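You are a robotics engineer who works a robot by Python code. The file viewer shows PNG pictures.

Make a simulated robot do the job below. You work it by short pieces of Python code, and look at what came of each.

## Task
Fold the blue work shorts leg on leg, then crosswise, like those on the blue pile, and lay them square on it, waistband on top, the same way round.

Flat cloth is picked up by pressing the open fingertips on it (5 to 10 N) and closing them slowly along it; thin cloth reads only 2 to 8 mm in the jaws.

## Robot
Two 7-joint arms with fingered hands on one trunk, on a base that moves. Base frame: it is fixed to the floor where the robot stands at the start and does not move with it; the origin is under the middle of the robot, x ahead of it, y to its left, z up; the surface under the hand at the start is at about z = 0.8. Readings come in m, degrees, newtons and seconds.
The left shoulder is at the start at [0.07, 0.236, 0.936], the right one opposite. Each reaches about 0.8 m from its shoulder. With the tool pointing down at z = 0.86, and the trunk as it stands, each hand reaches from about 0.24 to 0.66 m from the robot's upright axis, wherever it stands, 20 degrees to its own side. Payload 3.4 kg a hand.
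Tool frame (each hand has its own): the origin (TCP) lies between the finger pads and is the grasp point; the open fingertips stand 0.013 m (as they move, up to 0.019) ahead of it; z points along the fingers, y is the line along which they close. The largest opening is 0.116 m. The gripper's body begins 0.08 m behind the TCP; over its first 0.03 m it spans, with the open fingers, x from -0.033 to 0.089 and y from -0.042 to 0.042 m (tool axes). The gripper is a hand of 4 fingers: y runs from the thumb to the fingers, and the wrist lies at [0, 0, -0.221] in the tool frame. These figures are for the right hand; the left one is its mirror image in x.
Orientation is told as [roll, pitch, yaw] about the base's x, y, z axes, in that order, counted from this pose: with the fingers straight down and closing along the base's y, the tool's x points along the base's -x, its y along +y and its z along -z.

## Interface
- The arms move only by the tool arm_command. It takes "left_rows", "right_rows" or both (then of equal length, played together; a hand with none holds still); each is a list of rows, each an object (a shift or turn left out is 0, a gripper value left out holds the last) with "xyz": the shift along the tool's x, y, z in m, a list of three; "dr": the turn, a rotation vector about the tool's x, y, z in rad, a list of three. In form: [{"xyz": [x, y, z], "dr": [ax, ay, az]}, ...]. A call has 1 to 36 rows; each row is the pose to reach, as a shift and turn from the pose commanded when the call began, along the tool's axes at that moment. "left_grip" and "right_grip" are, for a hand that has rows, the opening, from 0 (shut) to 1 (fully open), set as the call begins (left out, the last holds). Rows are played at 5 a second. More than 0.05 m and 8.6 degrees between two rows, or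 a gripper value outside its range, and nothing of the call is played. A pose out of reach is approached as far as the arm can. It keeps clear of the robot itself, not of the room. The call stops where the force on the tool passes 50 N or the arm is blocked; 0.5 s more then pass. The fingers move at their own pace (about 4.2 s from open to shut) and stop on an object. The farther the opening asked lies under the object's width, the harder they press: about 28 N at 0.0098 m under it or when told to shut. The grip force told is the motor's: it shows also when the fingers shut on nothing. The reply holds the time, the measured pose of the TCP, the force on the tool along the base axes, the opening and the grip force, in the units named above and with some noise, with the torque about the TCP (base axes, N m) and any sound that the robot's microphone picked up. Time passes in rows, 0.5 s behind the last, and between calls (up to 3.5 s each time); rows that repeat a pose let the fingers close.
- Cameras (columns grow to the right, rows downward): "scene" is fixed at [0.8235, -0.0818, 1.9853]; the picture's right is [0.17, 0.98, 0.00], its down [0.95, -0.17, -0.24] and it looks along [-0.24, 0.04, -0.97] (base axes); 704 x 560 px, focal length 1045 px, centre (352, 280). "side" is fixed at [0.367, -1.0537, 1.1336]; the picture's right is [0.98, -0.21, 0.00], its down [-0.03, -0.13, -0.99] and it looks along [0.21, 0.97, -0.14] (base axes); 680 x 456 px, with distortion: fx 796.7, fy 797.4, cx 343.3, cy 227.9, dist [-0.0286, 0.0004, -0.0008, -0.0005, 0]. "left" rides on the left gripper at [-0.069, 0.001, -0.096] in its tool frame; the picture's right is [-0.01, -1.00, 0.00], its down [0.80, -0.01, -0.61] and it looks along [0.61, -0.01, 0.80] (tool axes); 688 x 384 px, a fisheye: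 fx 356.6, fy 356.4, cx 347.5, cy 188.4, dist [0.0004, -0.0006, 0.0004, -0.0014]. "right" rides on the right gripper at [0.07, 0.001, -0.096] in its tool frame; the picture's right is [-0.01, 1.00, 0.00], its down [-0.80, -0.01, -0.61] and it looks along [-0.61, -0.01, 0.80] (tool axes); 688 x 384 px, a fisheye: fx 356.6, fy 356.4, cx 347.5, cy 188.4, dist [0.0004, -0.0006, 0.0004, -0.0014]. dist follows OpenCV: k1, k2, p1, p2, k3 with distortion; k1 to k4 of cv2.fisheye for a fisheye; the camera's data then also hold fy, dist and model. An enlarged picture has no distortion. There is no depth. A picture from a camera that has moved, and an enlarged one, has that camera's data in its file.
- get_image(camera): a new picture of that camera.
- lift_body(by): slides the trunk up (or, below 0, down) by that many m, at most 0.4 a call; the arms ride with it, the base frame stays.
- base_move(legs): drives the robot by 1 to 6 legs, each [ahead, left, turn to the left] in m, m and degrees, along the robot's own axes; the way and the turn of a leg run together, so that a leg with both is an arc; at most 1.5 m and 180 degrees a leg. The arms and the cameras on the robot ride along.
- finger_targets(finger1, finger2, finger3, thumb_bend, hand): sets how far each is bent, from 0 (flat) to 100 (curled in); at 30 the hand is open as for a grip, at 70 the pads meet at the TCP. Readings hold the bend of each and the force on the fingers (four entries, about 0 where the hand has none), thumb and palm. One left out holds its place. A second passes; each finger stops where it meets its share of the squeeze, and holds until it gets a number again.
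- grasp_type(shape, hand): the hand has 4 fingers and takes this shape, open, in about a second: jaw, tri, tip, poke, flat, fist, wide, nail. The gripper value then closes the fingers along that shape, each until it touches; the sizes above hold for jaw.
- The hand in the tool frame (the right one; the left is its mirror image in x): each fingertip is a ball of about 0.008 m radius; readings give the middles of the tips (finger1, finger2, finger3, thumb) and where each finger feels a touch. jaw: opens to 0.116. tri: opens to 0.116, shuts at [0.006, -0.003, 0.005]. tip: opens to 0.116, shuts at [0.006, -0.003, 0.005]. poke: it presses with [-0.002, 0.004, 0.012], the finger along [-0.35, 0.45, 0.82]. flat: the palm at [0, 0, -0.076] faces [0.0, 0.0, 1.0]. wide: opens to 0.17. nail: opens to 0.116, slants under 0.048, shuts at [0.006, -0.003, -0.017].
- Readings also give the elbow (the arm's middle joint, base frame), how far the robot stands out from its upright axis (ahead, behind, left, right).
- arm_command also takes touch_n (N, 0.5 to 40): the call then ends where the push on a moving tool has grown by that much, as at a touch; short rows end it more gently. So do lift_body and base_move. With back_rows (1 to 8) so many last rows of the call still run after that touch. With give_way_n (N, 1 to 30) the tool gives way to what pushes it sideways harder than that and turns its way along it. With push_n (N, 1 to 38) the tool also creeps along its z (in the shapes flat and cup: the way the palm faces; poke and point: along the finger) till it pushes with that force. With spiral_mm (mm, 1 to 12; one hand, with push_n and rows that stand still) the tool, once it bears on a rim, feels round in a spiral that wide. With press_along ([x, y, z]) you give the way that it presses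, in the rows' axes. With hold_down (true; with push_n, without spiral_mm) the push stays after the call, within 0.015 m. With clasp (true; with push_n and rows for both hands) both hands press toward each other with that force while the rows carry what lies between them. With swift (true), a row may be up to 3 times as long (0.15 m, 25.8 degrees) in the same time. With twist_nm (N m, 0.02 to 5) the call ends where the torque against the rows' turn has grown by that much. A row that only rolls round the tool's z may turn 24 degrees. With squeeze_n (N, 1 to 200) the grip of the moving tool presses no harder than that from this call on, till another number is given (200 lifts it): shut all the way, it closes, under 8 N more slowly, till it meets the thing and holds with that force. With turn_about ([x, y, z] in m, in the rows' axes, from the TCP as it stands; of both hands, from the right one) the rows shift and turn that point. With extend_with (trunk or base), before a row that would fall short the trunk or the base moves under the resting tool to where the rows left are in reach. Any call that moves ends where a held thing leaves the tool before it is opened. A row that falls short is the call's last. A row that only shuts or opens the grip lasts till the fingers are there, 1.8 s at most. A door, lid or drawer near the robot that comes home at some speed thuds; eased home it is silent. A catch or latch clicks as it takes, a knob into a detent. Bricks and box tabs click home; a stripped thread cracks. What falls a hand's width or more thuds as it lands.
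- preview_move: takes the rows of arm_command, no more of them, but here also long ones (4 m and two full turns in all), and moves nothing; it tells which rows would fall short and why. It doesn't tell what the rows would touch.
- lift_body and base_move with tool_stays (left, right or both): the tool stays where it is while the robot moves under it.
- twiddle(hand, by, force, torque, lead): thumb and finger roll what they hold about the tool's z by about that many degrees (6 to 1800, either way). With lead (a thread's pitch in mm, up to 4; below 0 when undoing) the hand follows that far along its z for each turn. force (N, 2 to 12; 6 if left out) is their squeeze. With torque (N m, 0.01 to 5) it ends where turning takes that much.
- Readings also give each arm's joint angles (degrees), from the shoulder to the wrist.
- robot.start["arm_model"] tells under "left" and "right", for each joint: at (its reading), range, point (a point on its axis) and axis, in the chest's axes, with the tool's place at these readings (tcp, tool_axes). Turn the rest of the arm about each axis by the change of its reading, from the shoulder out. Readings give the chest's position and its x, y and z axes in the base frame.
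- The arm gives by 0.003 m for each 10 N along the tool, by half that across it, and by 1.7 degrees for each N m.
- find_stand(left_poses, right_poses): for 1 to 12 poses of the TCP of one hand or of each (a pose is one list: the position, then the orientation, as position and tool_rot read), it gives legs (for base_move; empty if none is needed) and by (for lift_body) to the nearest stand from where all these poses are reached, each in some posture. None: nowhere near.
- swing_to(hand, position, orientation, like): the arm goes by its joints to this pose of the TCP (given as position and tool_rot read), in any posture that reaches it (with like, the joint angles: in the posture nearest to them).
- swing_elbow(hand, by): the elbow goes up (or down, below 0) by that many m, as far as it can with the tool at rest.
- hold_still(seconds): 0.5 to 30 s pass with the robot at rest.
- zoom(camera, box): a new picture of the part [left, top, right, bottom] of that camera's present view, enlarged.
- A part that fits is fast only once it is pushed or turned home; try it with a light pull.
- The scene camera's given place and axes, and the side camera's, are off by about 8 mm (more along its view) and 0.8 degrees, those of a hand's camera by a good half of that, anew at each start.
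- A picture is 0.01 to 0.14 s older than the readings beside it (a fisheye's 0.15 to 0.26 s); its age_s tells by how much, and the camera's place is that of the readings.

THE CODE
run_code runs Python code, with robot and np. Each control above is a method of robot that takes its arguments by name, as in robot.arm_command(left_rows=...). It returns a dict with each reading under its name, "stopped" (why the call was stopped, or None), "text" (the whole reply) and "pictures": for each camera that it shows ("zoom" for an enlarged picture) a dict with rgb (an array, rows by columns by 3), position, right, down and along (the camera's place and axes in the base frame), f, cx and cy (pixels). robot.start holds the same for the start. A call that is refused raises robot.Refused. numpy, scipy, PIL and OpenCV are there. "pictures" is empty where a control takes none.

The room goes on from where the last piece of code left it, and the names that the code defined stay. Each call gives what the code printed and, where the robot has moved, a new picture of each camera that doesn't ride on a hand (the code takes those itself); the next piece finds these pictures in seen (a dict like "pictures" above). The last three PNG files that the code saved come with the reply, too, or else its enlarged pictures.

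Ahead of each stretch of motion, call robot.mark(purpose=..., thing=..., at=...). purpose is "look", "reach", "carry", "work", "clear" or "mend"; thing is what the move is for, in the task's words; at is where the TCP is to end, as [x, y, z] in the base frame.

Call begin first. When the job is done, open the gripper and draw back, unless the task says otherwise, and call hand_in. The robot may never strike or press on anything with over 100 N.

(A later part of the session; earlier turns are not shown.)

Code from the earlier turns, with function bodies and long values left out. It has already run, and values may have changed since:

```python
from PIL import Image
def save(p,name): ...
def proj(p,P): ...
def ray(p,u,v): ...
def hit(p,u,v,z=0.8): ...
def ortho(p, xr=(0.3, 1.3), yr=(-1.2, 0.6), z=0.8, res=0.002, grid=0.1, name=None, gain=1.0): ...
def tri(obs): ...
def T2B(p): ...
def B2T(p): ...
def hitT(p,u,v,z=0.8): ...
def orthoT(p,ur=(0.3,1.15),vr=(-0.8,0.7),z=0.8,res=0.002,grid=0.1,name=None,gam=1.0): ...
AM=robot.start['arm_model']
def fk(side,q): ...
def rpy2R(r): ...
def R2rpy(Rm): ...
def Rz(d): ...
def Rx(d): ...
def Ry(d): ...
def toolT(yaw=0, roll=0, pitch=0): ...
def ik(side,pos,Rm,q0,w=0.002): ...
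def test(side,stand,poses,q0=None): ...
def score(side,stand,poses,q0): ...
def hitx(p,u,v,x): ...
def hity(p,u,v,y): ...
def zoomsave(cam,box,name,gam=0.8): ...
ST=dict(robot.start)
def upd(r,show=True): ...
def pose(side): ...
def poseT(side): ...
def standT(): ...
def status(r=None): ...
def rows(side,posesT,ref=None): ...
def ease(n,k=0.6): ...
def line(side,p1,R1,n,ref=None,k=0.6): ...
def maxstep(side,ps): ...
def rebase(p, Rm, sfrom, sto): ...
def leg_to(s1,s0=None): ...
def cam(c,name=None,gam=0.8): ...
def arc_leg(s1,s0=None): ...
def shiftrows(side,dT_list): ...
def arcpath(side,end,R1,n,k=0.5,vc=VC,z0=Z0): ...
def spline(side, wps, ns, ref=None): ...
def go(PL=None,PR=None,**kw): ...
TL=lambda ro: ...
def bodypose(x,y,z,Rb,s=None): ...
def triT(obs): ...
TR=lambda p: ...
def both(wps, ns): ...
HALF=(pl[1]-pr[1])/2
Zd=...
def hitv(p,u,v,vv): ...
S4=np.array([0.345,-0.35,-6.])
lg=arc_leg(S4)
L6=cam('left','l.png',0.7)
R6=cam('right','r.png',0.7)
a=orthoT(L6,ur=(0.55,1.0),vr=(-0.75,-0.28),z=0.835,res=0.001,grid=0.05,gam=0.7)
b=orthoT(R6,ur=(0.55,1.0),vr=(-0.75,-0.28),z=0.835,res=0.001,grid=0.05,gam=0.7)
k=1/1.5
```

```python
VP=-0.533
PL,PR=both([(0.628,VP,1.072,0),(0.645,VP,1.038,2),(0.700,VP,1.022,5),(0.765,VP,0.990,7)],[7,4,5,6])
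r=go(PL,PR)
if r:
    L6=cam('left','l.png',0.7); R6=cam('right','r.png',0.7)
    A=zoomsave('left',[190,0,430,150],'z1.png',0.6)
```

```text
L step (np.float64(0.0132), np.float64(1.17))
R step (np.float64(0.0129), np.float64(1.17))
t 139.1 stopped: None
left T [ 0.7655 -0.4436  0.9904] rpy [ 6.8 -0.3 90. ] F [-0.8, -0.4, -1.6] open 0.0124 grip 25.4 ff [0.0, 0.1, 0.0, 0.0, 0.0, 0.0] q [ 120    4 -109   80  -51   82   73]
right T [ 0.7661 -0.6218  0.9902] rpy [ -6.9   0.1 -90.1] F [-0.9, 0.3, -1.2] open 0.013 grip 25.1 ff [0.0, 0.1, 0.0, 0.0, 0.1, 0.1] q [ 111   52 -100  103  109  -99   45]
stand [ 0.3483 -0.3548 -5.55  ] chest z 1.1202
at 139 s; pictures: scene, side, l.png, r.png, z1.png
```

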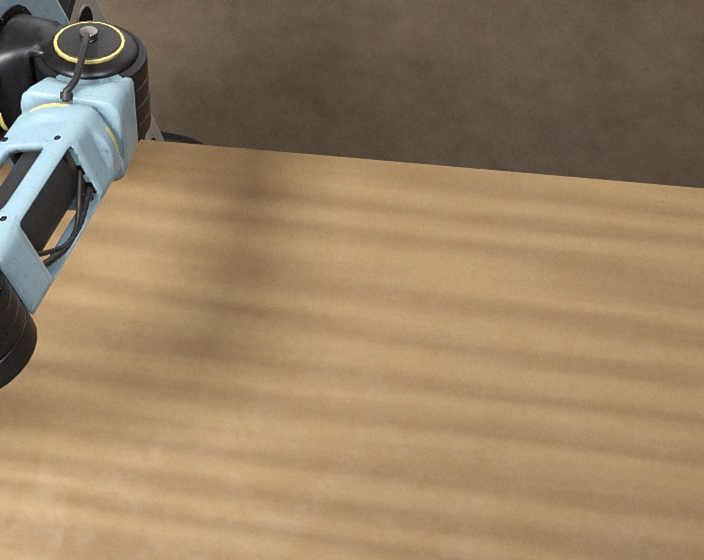

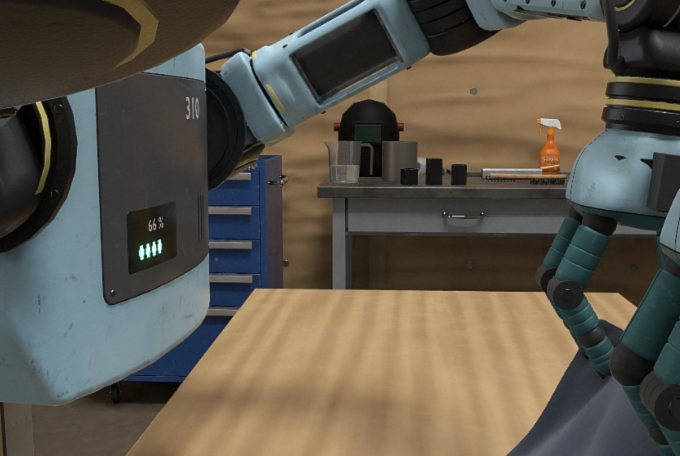

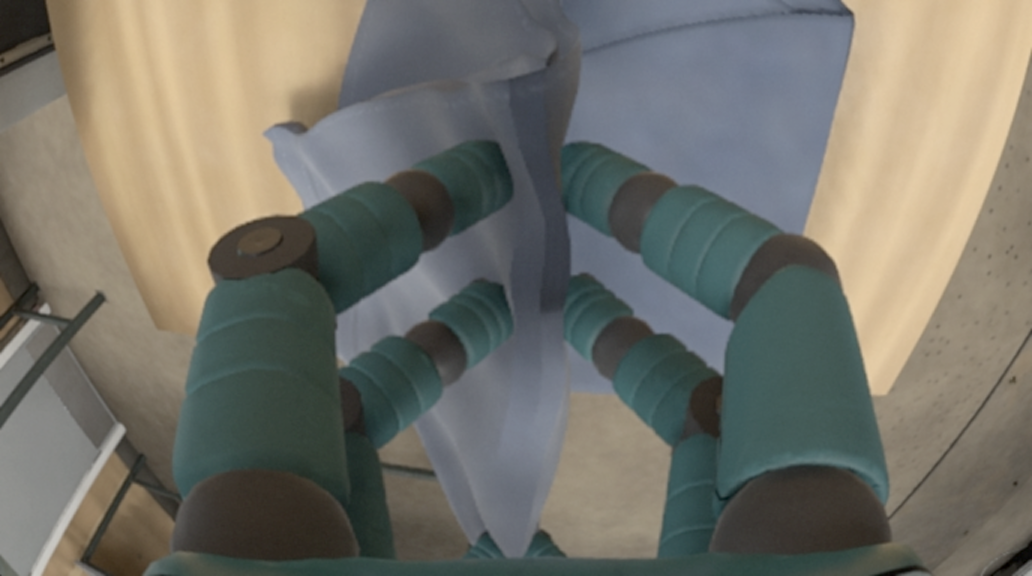

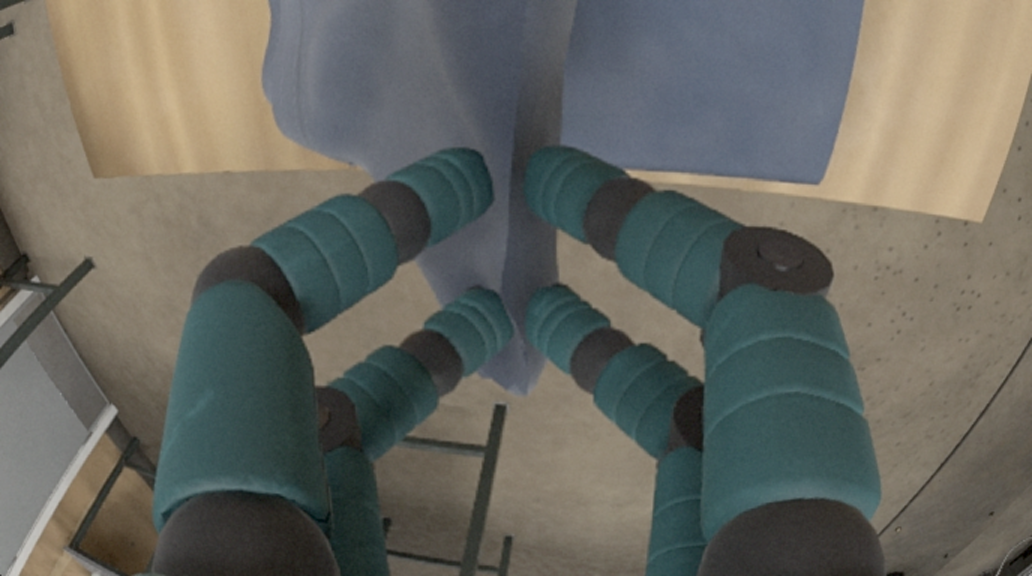

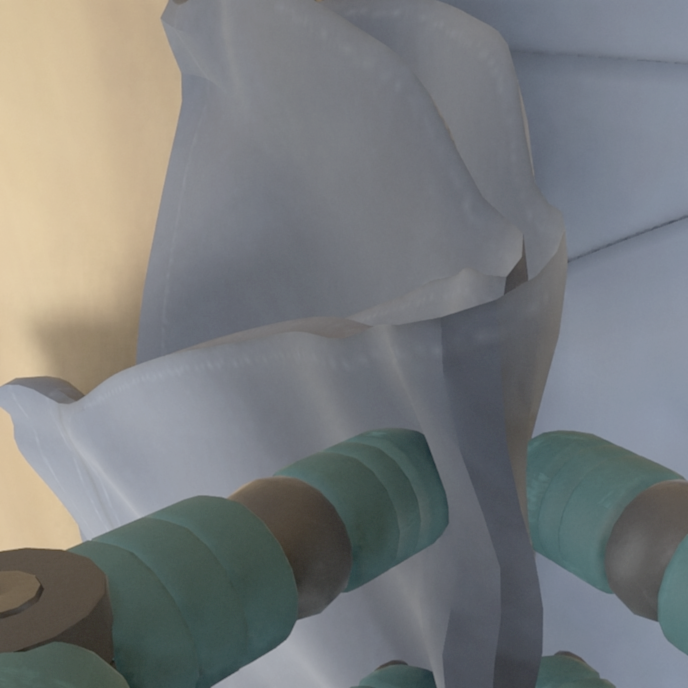

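```python
print('pile far-left',hitT(L6,853*k,14*k,0.83),'far-right',hitT(R6,820*k,183*k,0.83),'hem L',hitT(L6,345*k,80*k,0.825),'waist L',hitT(L6,265*k,133*k,0.835),'waist R',hitT(R6,263*k,80*k,0.835))
PL,PR=both([(0.825,VP,0.937,7),(0.866,VP,0.888,7),(0.884,VP,0.860,6)],[6,5,4])
r=go(PL,PR)
if r:
    L6=cam('left','l.png',0.7); R6=cam('right','r.png',0.7)
    a=orthoT(L6,ur=(0.55,1.0),vr=(-0.75,-0.28),z=0.84,res=0.001,grid=0.05,gam=0.7)
    b=orthoT(R6,ur=(0.55,1.0),vr=(-0.75,-0.28),z=0.84,res=0.001,grid=0.05,gam=0.7)
    Image.fromarray(np.hstack([a,b])).save('o1.png')
```

```text
pile far-left [ 0.9085 -0.3896  0.83  ] far-right [ 0.9093 -0.6667  0.83  ] hem L [ 0.6517 -0.4455  0.825 ] waist L [ 0.6004 -0.4716  0.835 ] waist R [ 0.6054 -0.6164  0.835 ]
L step (np.float64(0.0137), np.float64(0.36))
R step (np.float64(0.0137), np.float64(0.36))
t 142.6 stopped: None
left T [ 0.8839 -0.4446  0.8603] rpy [ 6.3  0.3 90. ] F [-1.7, 0.1, 0.6] open 0.0124 grip 24.9 ff [0.0, 0.1, 0.0, 0.0, 0.0, 0.0] q [  96  -10 -117   40  -59   81   50]
right T [ 0.8841 -0.6225  0.8598] rpy [ -6.2   0.1 -89.6] F [-1.4, 0.6, 0.1] open 0.013 grip 24.5 ff [0.0, 0.0, 0.0, 0.1, 0.0, 0.1] q [  95   32 -106   68  102  -85   28]
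stand [ 0.3483 -0.3548 -5.55  ] chest z 1.1205
at 143 s; pictures: scene, side, l.png, r.png, o1.png
```

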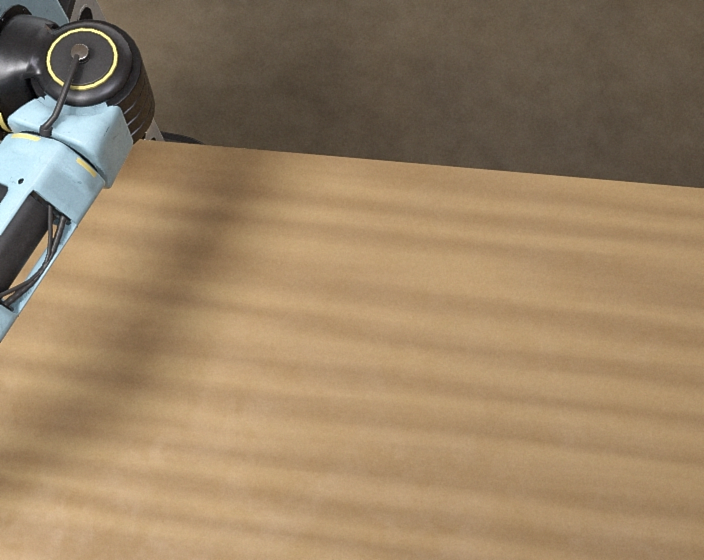

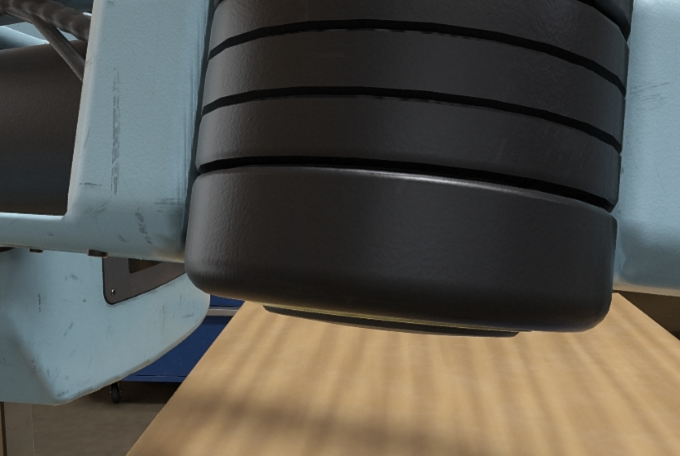

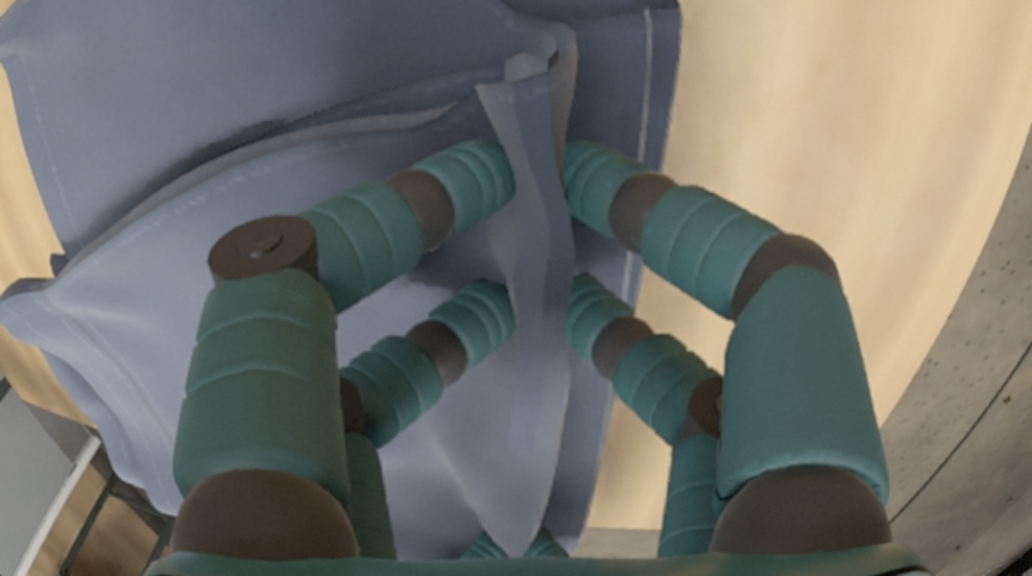

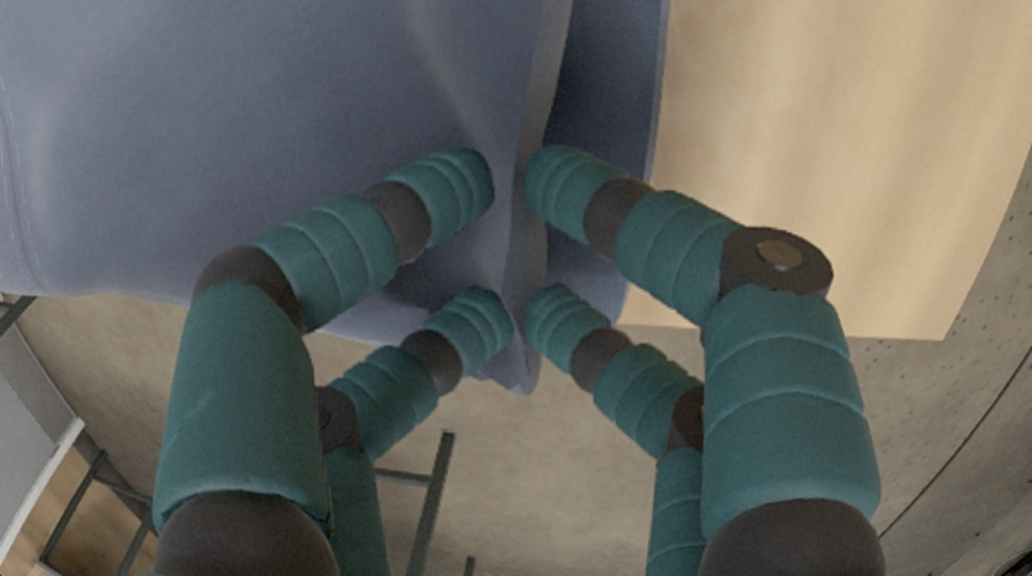

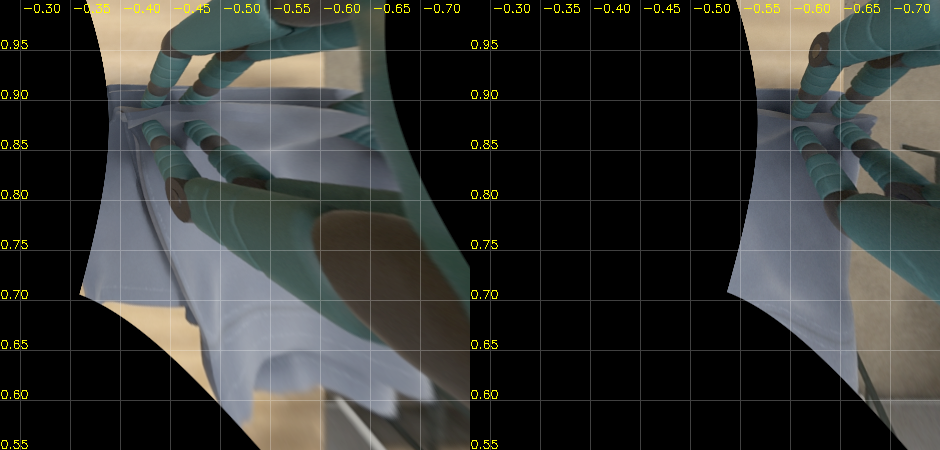

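```python
PL,PR=both([(0.888,VP-0.003,0.855,6)],[3])
r=go(PL,PR)
robot.mark(purpose='clear',thing='folded blue work shorts on the blue pile',at=[float(a) for a in T2B([0.88,-0.536,0.99])])
PL,PR=both([(0.898,VP-0.003,0.858,3),(0.912,VP-0.003,0.880,-3),(0.905,VP-0.003,0.93,-6)],[5,4,4])
r=go(PL,PR,left_grip=0.33,right_grip=0.33)
if r:
    L6=cam('left','l.png',0.7); R6=cam('right','r.png',0.7)
```

```text
L step (np.float64(0.0024), np.float64(0.14))
R step (np.float64(0.0023), np.float64(0.14))
t 143.9 stopped: None
left T [ 0.8872 -0.4459  0.856 ] rpy [ 5.9  0.2 90. ] F [-1.6, 1.5, 3.1] open 0.0124 grip 25.3 ff [0.0, 0.0, 0.0, 0.0, 0.0, 0.1] q [  95  -12 -117   36  -59   81   49]
right T [ 0.8871 -0.6241  0.8564] rpy [ -5.7  -0.4 -90.1] F [-1.7, 1.9, 1.2] open 0.013 grip 24.6 ff [0.0, 0.0, 0.1, 0.0, 0.0, 0.1] q [  94   32 -106   67  101  -84   28]
stand [ 0.3483 -0.3548 -5.55  ] chest z 1.1205
L step (np.float64(0.0158), np.float64(1.73))
R step (np.float64(0.0158), np.float64(1.75))
t 147.3 stopped: None
left T [ 0.9062 -0.4479  0.9283] rpy [-5.8 -0.3 90. ] F [0.0, -0.1, 0.8] open 0.0387 grip 0.0 ff [0.1, 0.0, 0.0, 0.0, 0.0, 0.0] q [ 109   -7 -119   52  -61   76   58]
right T [ 0.9063 -0.6267  0.9285] rpy [  5.8   0.2 -90.1] F [-0.2, -0.5, -1.0] open 0.0381 grip 0.1 ff [0.0, 0.0, 0.0, 0.0, 0.0, 0.1] q [ 103   38 -104   78   98  -81   33]
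stand [ 0.3483 -0.3548 -5.55  ] chest z 1.12
at 147 s; pictures: scene, side, l.png, r.png
```

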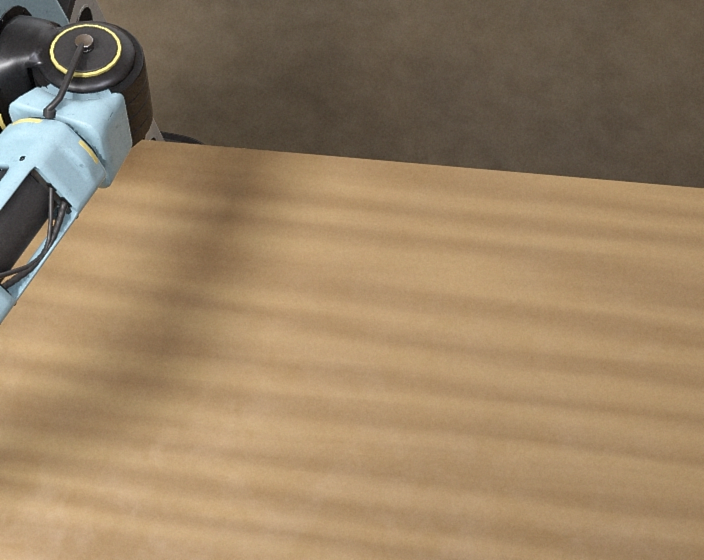

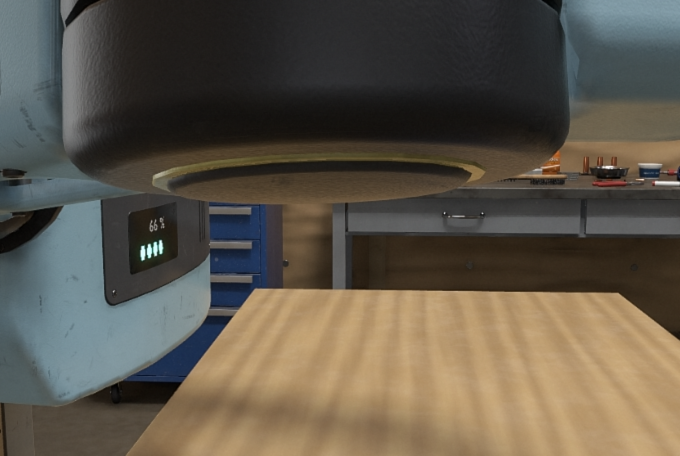

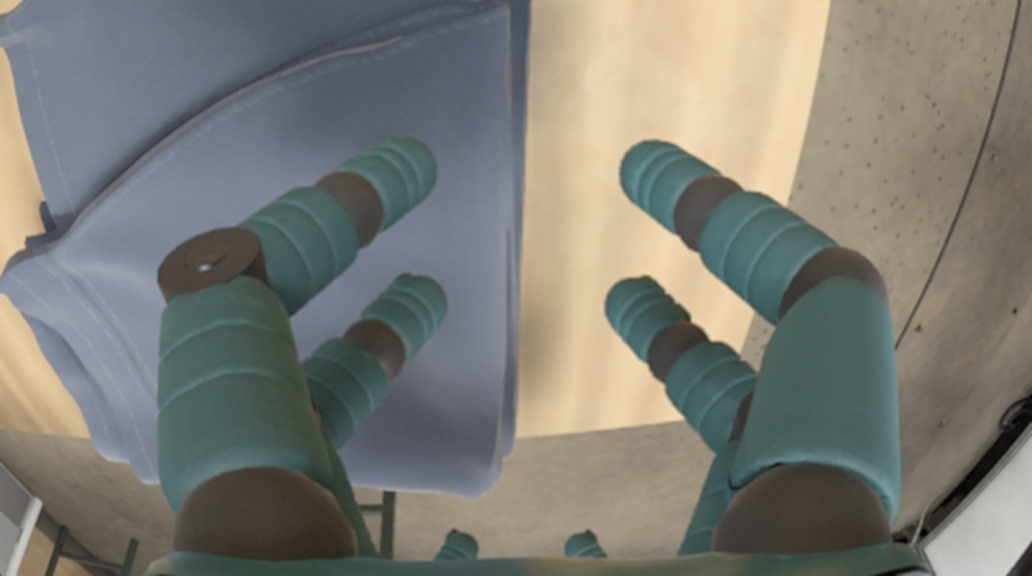

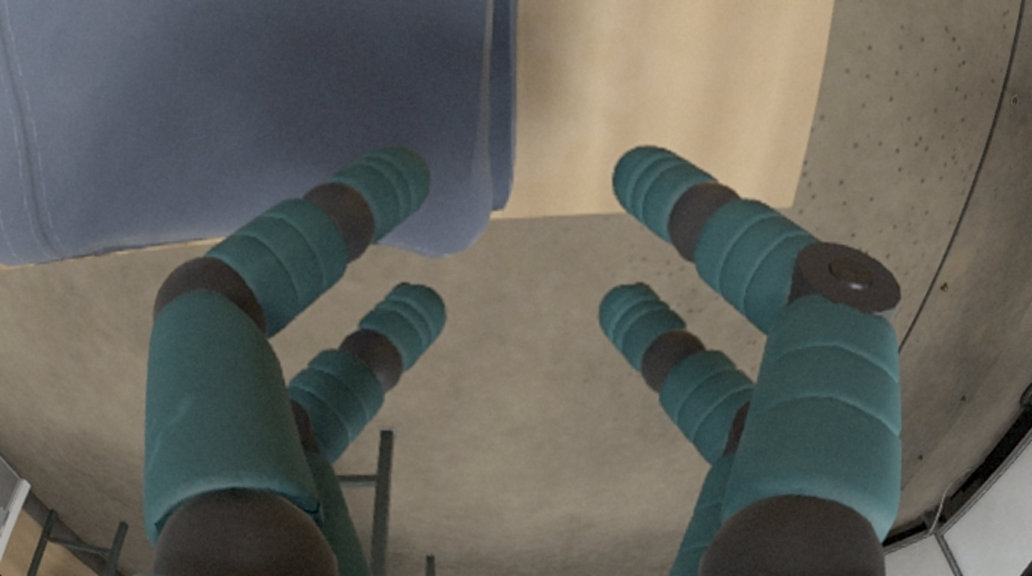

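```python
robot.mark(purpose='clear',thing='folded blue work shorts on the blue pile',at=[float(a) for a in T2B([0.76,-0.27,1.02])])
PL=spline('left',[([0.86,-0.39,0.99],toolT(yaw=90,pitch=-3)),([0.765,-0.27,1.02],toolT(yaw=90))],[7,11])
PR=spline('right',[([0.82,-0.61,1.0],toolT(yaw=-62,pitch=-3)),([0.63,-0.55,1.04],toolT(yaw=0))],[7,11])
r=go(PL,PR,left_grip=1,right_grip=1)
if r:
    L7=cam('left','l.png',0.7); R7=cam('right','r.png',0.7)
    a=orthoT(L7,ur=(0.55,1.0),vr=(-0.75,-0.28),z=0.845,res=0.001,grid=0.05,gam=0.7)
    b=orthoT(R7,ur=(0.55,1.0),vr=(-0.75,-0.28),z=0.845,res=0.001,grid=0.05,gam=0.7)
    Image.fromarray(np.hstack([a,b])).save('o1.png')
```

```text
L step (np.float64(0.0158), np.float64(0.45))
R step (np.float64(0.0213), np.float64(6.54))
t 151.7 stopped: None
left T [ 0.7636 -0.269   1.0189] rpy [-0.4  0.3 90. ] F [0.2, -0.1, -0.4] open 0.115 grip 0.2 ff [0.1, 0.0, 0.1, 0.0, 0.0, 0.0] q [ 135   38 -118  113  -58   80   69]
right T [ 0.63   -0.5501  1.0397] rpy [0.  0.  0.2] F [-0.4, -0.2, -0.8] open 0.1159 grip 0.0 ff [0.0, 0.0, 0.1, 0.0, 0.0, 0.0] q [119  59 -87 135 121 -99 -16]
stand [ 0.3483 -0.3549 -5.55  ] chest z 1.1199
at 152 s; pictures: scene, side, l.png, r.png, o1.png
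```

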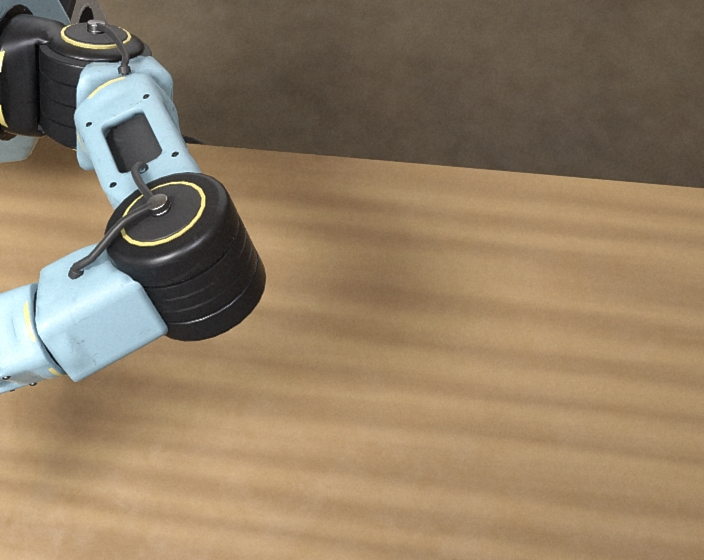

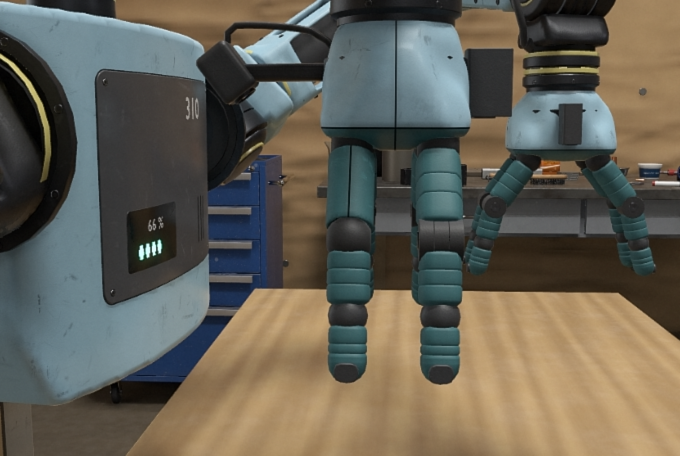

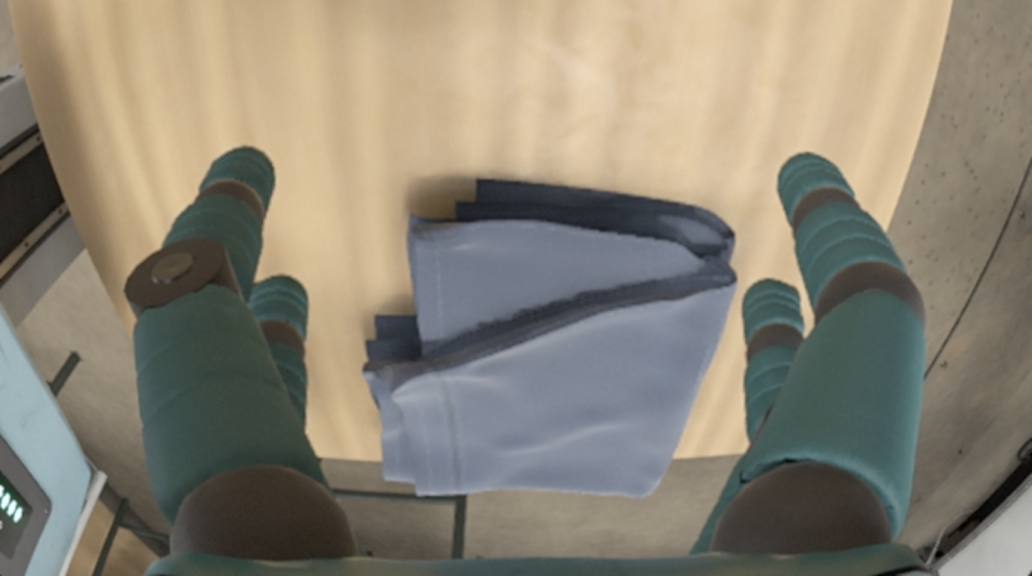

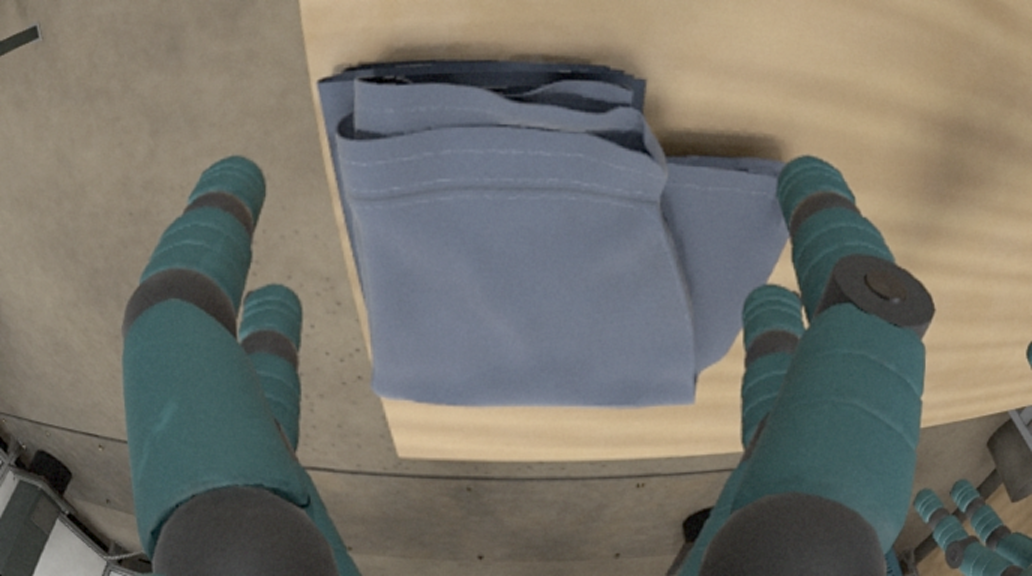

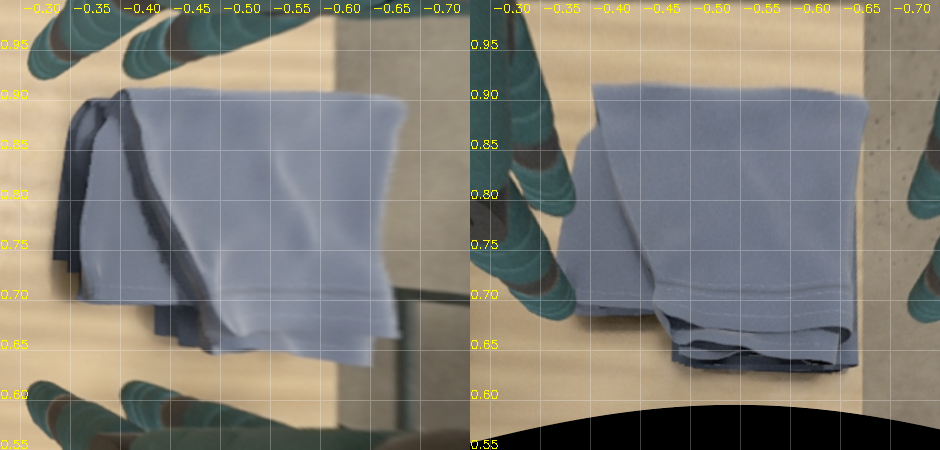

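```python
ZL=zoomsave('left',[230,100,510,350],'z1.png',0.6)
ZR=zoomsave('right',[200,20,540,300],'z2.png',0.6)
for n,a,b in [('fold left',(735,280),(694,402)),('fold right',(648,494),(375,392)),('waist right inner',(385,481),(355,82)),('waist right outer',(416,494),(337,130)),('waist left',(364,370),(641,110)),('hem left',(411,216),(783,170)),('pile waist left',(367,340),(633,88))]:
    print(n,triT([(L7,a[0]*k,a[1]*k),(R7,b[0]*k,b[1]*k)]))
print('pile waist right',hitT(R7,318*k,81*k,0.83))
```

```text
fold left (array([ 0.9099, -0.4022,  0.8478]), array([0.0007, 0.0007]))
fold right (array([ 0.8973, -0.6763,  0.8464]), array([0.001, 0.001]))
waist right inner (array([ 0.6369, -0.6428,  0.8509]), array([0.0005, 0.0005]))
waist right outer (array([ 0.6649, -0.6573,  0.8547]), array([0.0017, 0.0017]))
waist left (array([ 0.653 , -0.4832,  0.8531]), array([0.0023, 0.0023]))
hem left (array([ 0.6987, -0.3702,  0.8244]), array([0.0027, 0.0027]))
pile waist left (array([ 0.6492, -0.482 ,  0.8222]), array([0.0024, 0.0024]))
pile waist right [ 0.6391 -0.6729  0.83  ]
at 152 s; pictures: z1.png, z2.png
```

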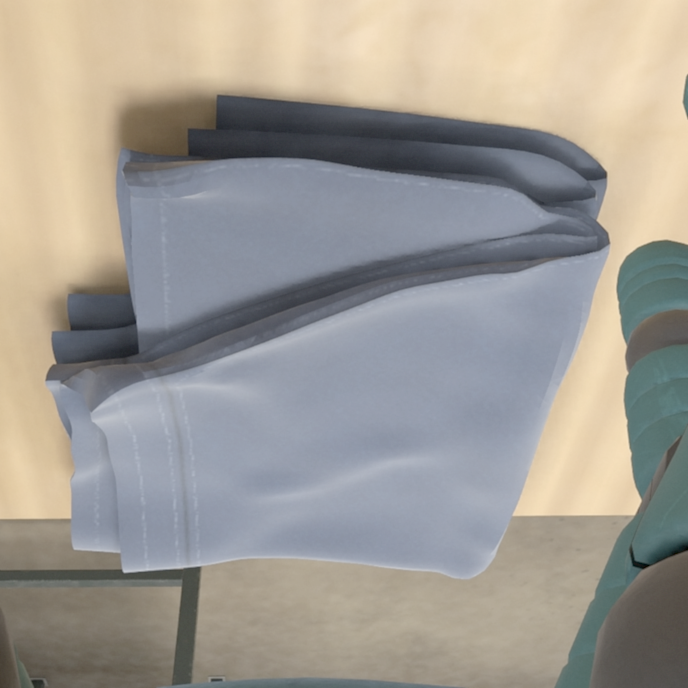

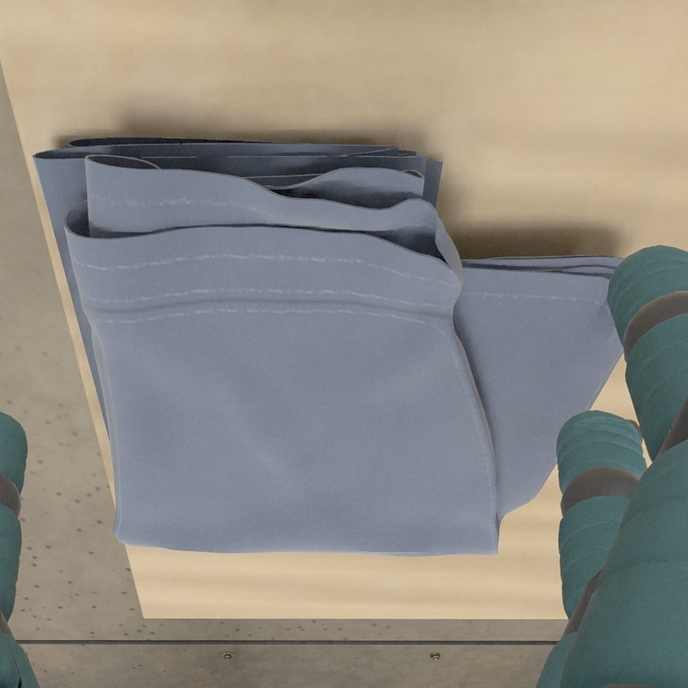

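Request:
hand_in()

```text
Handed in.
```

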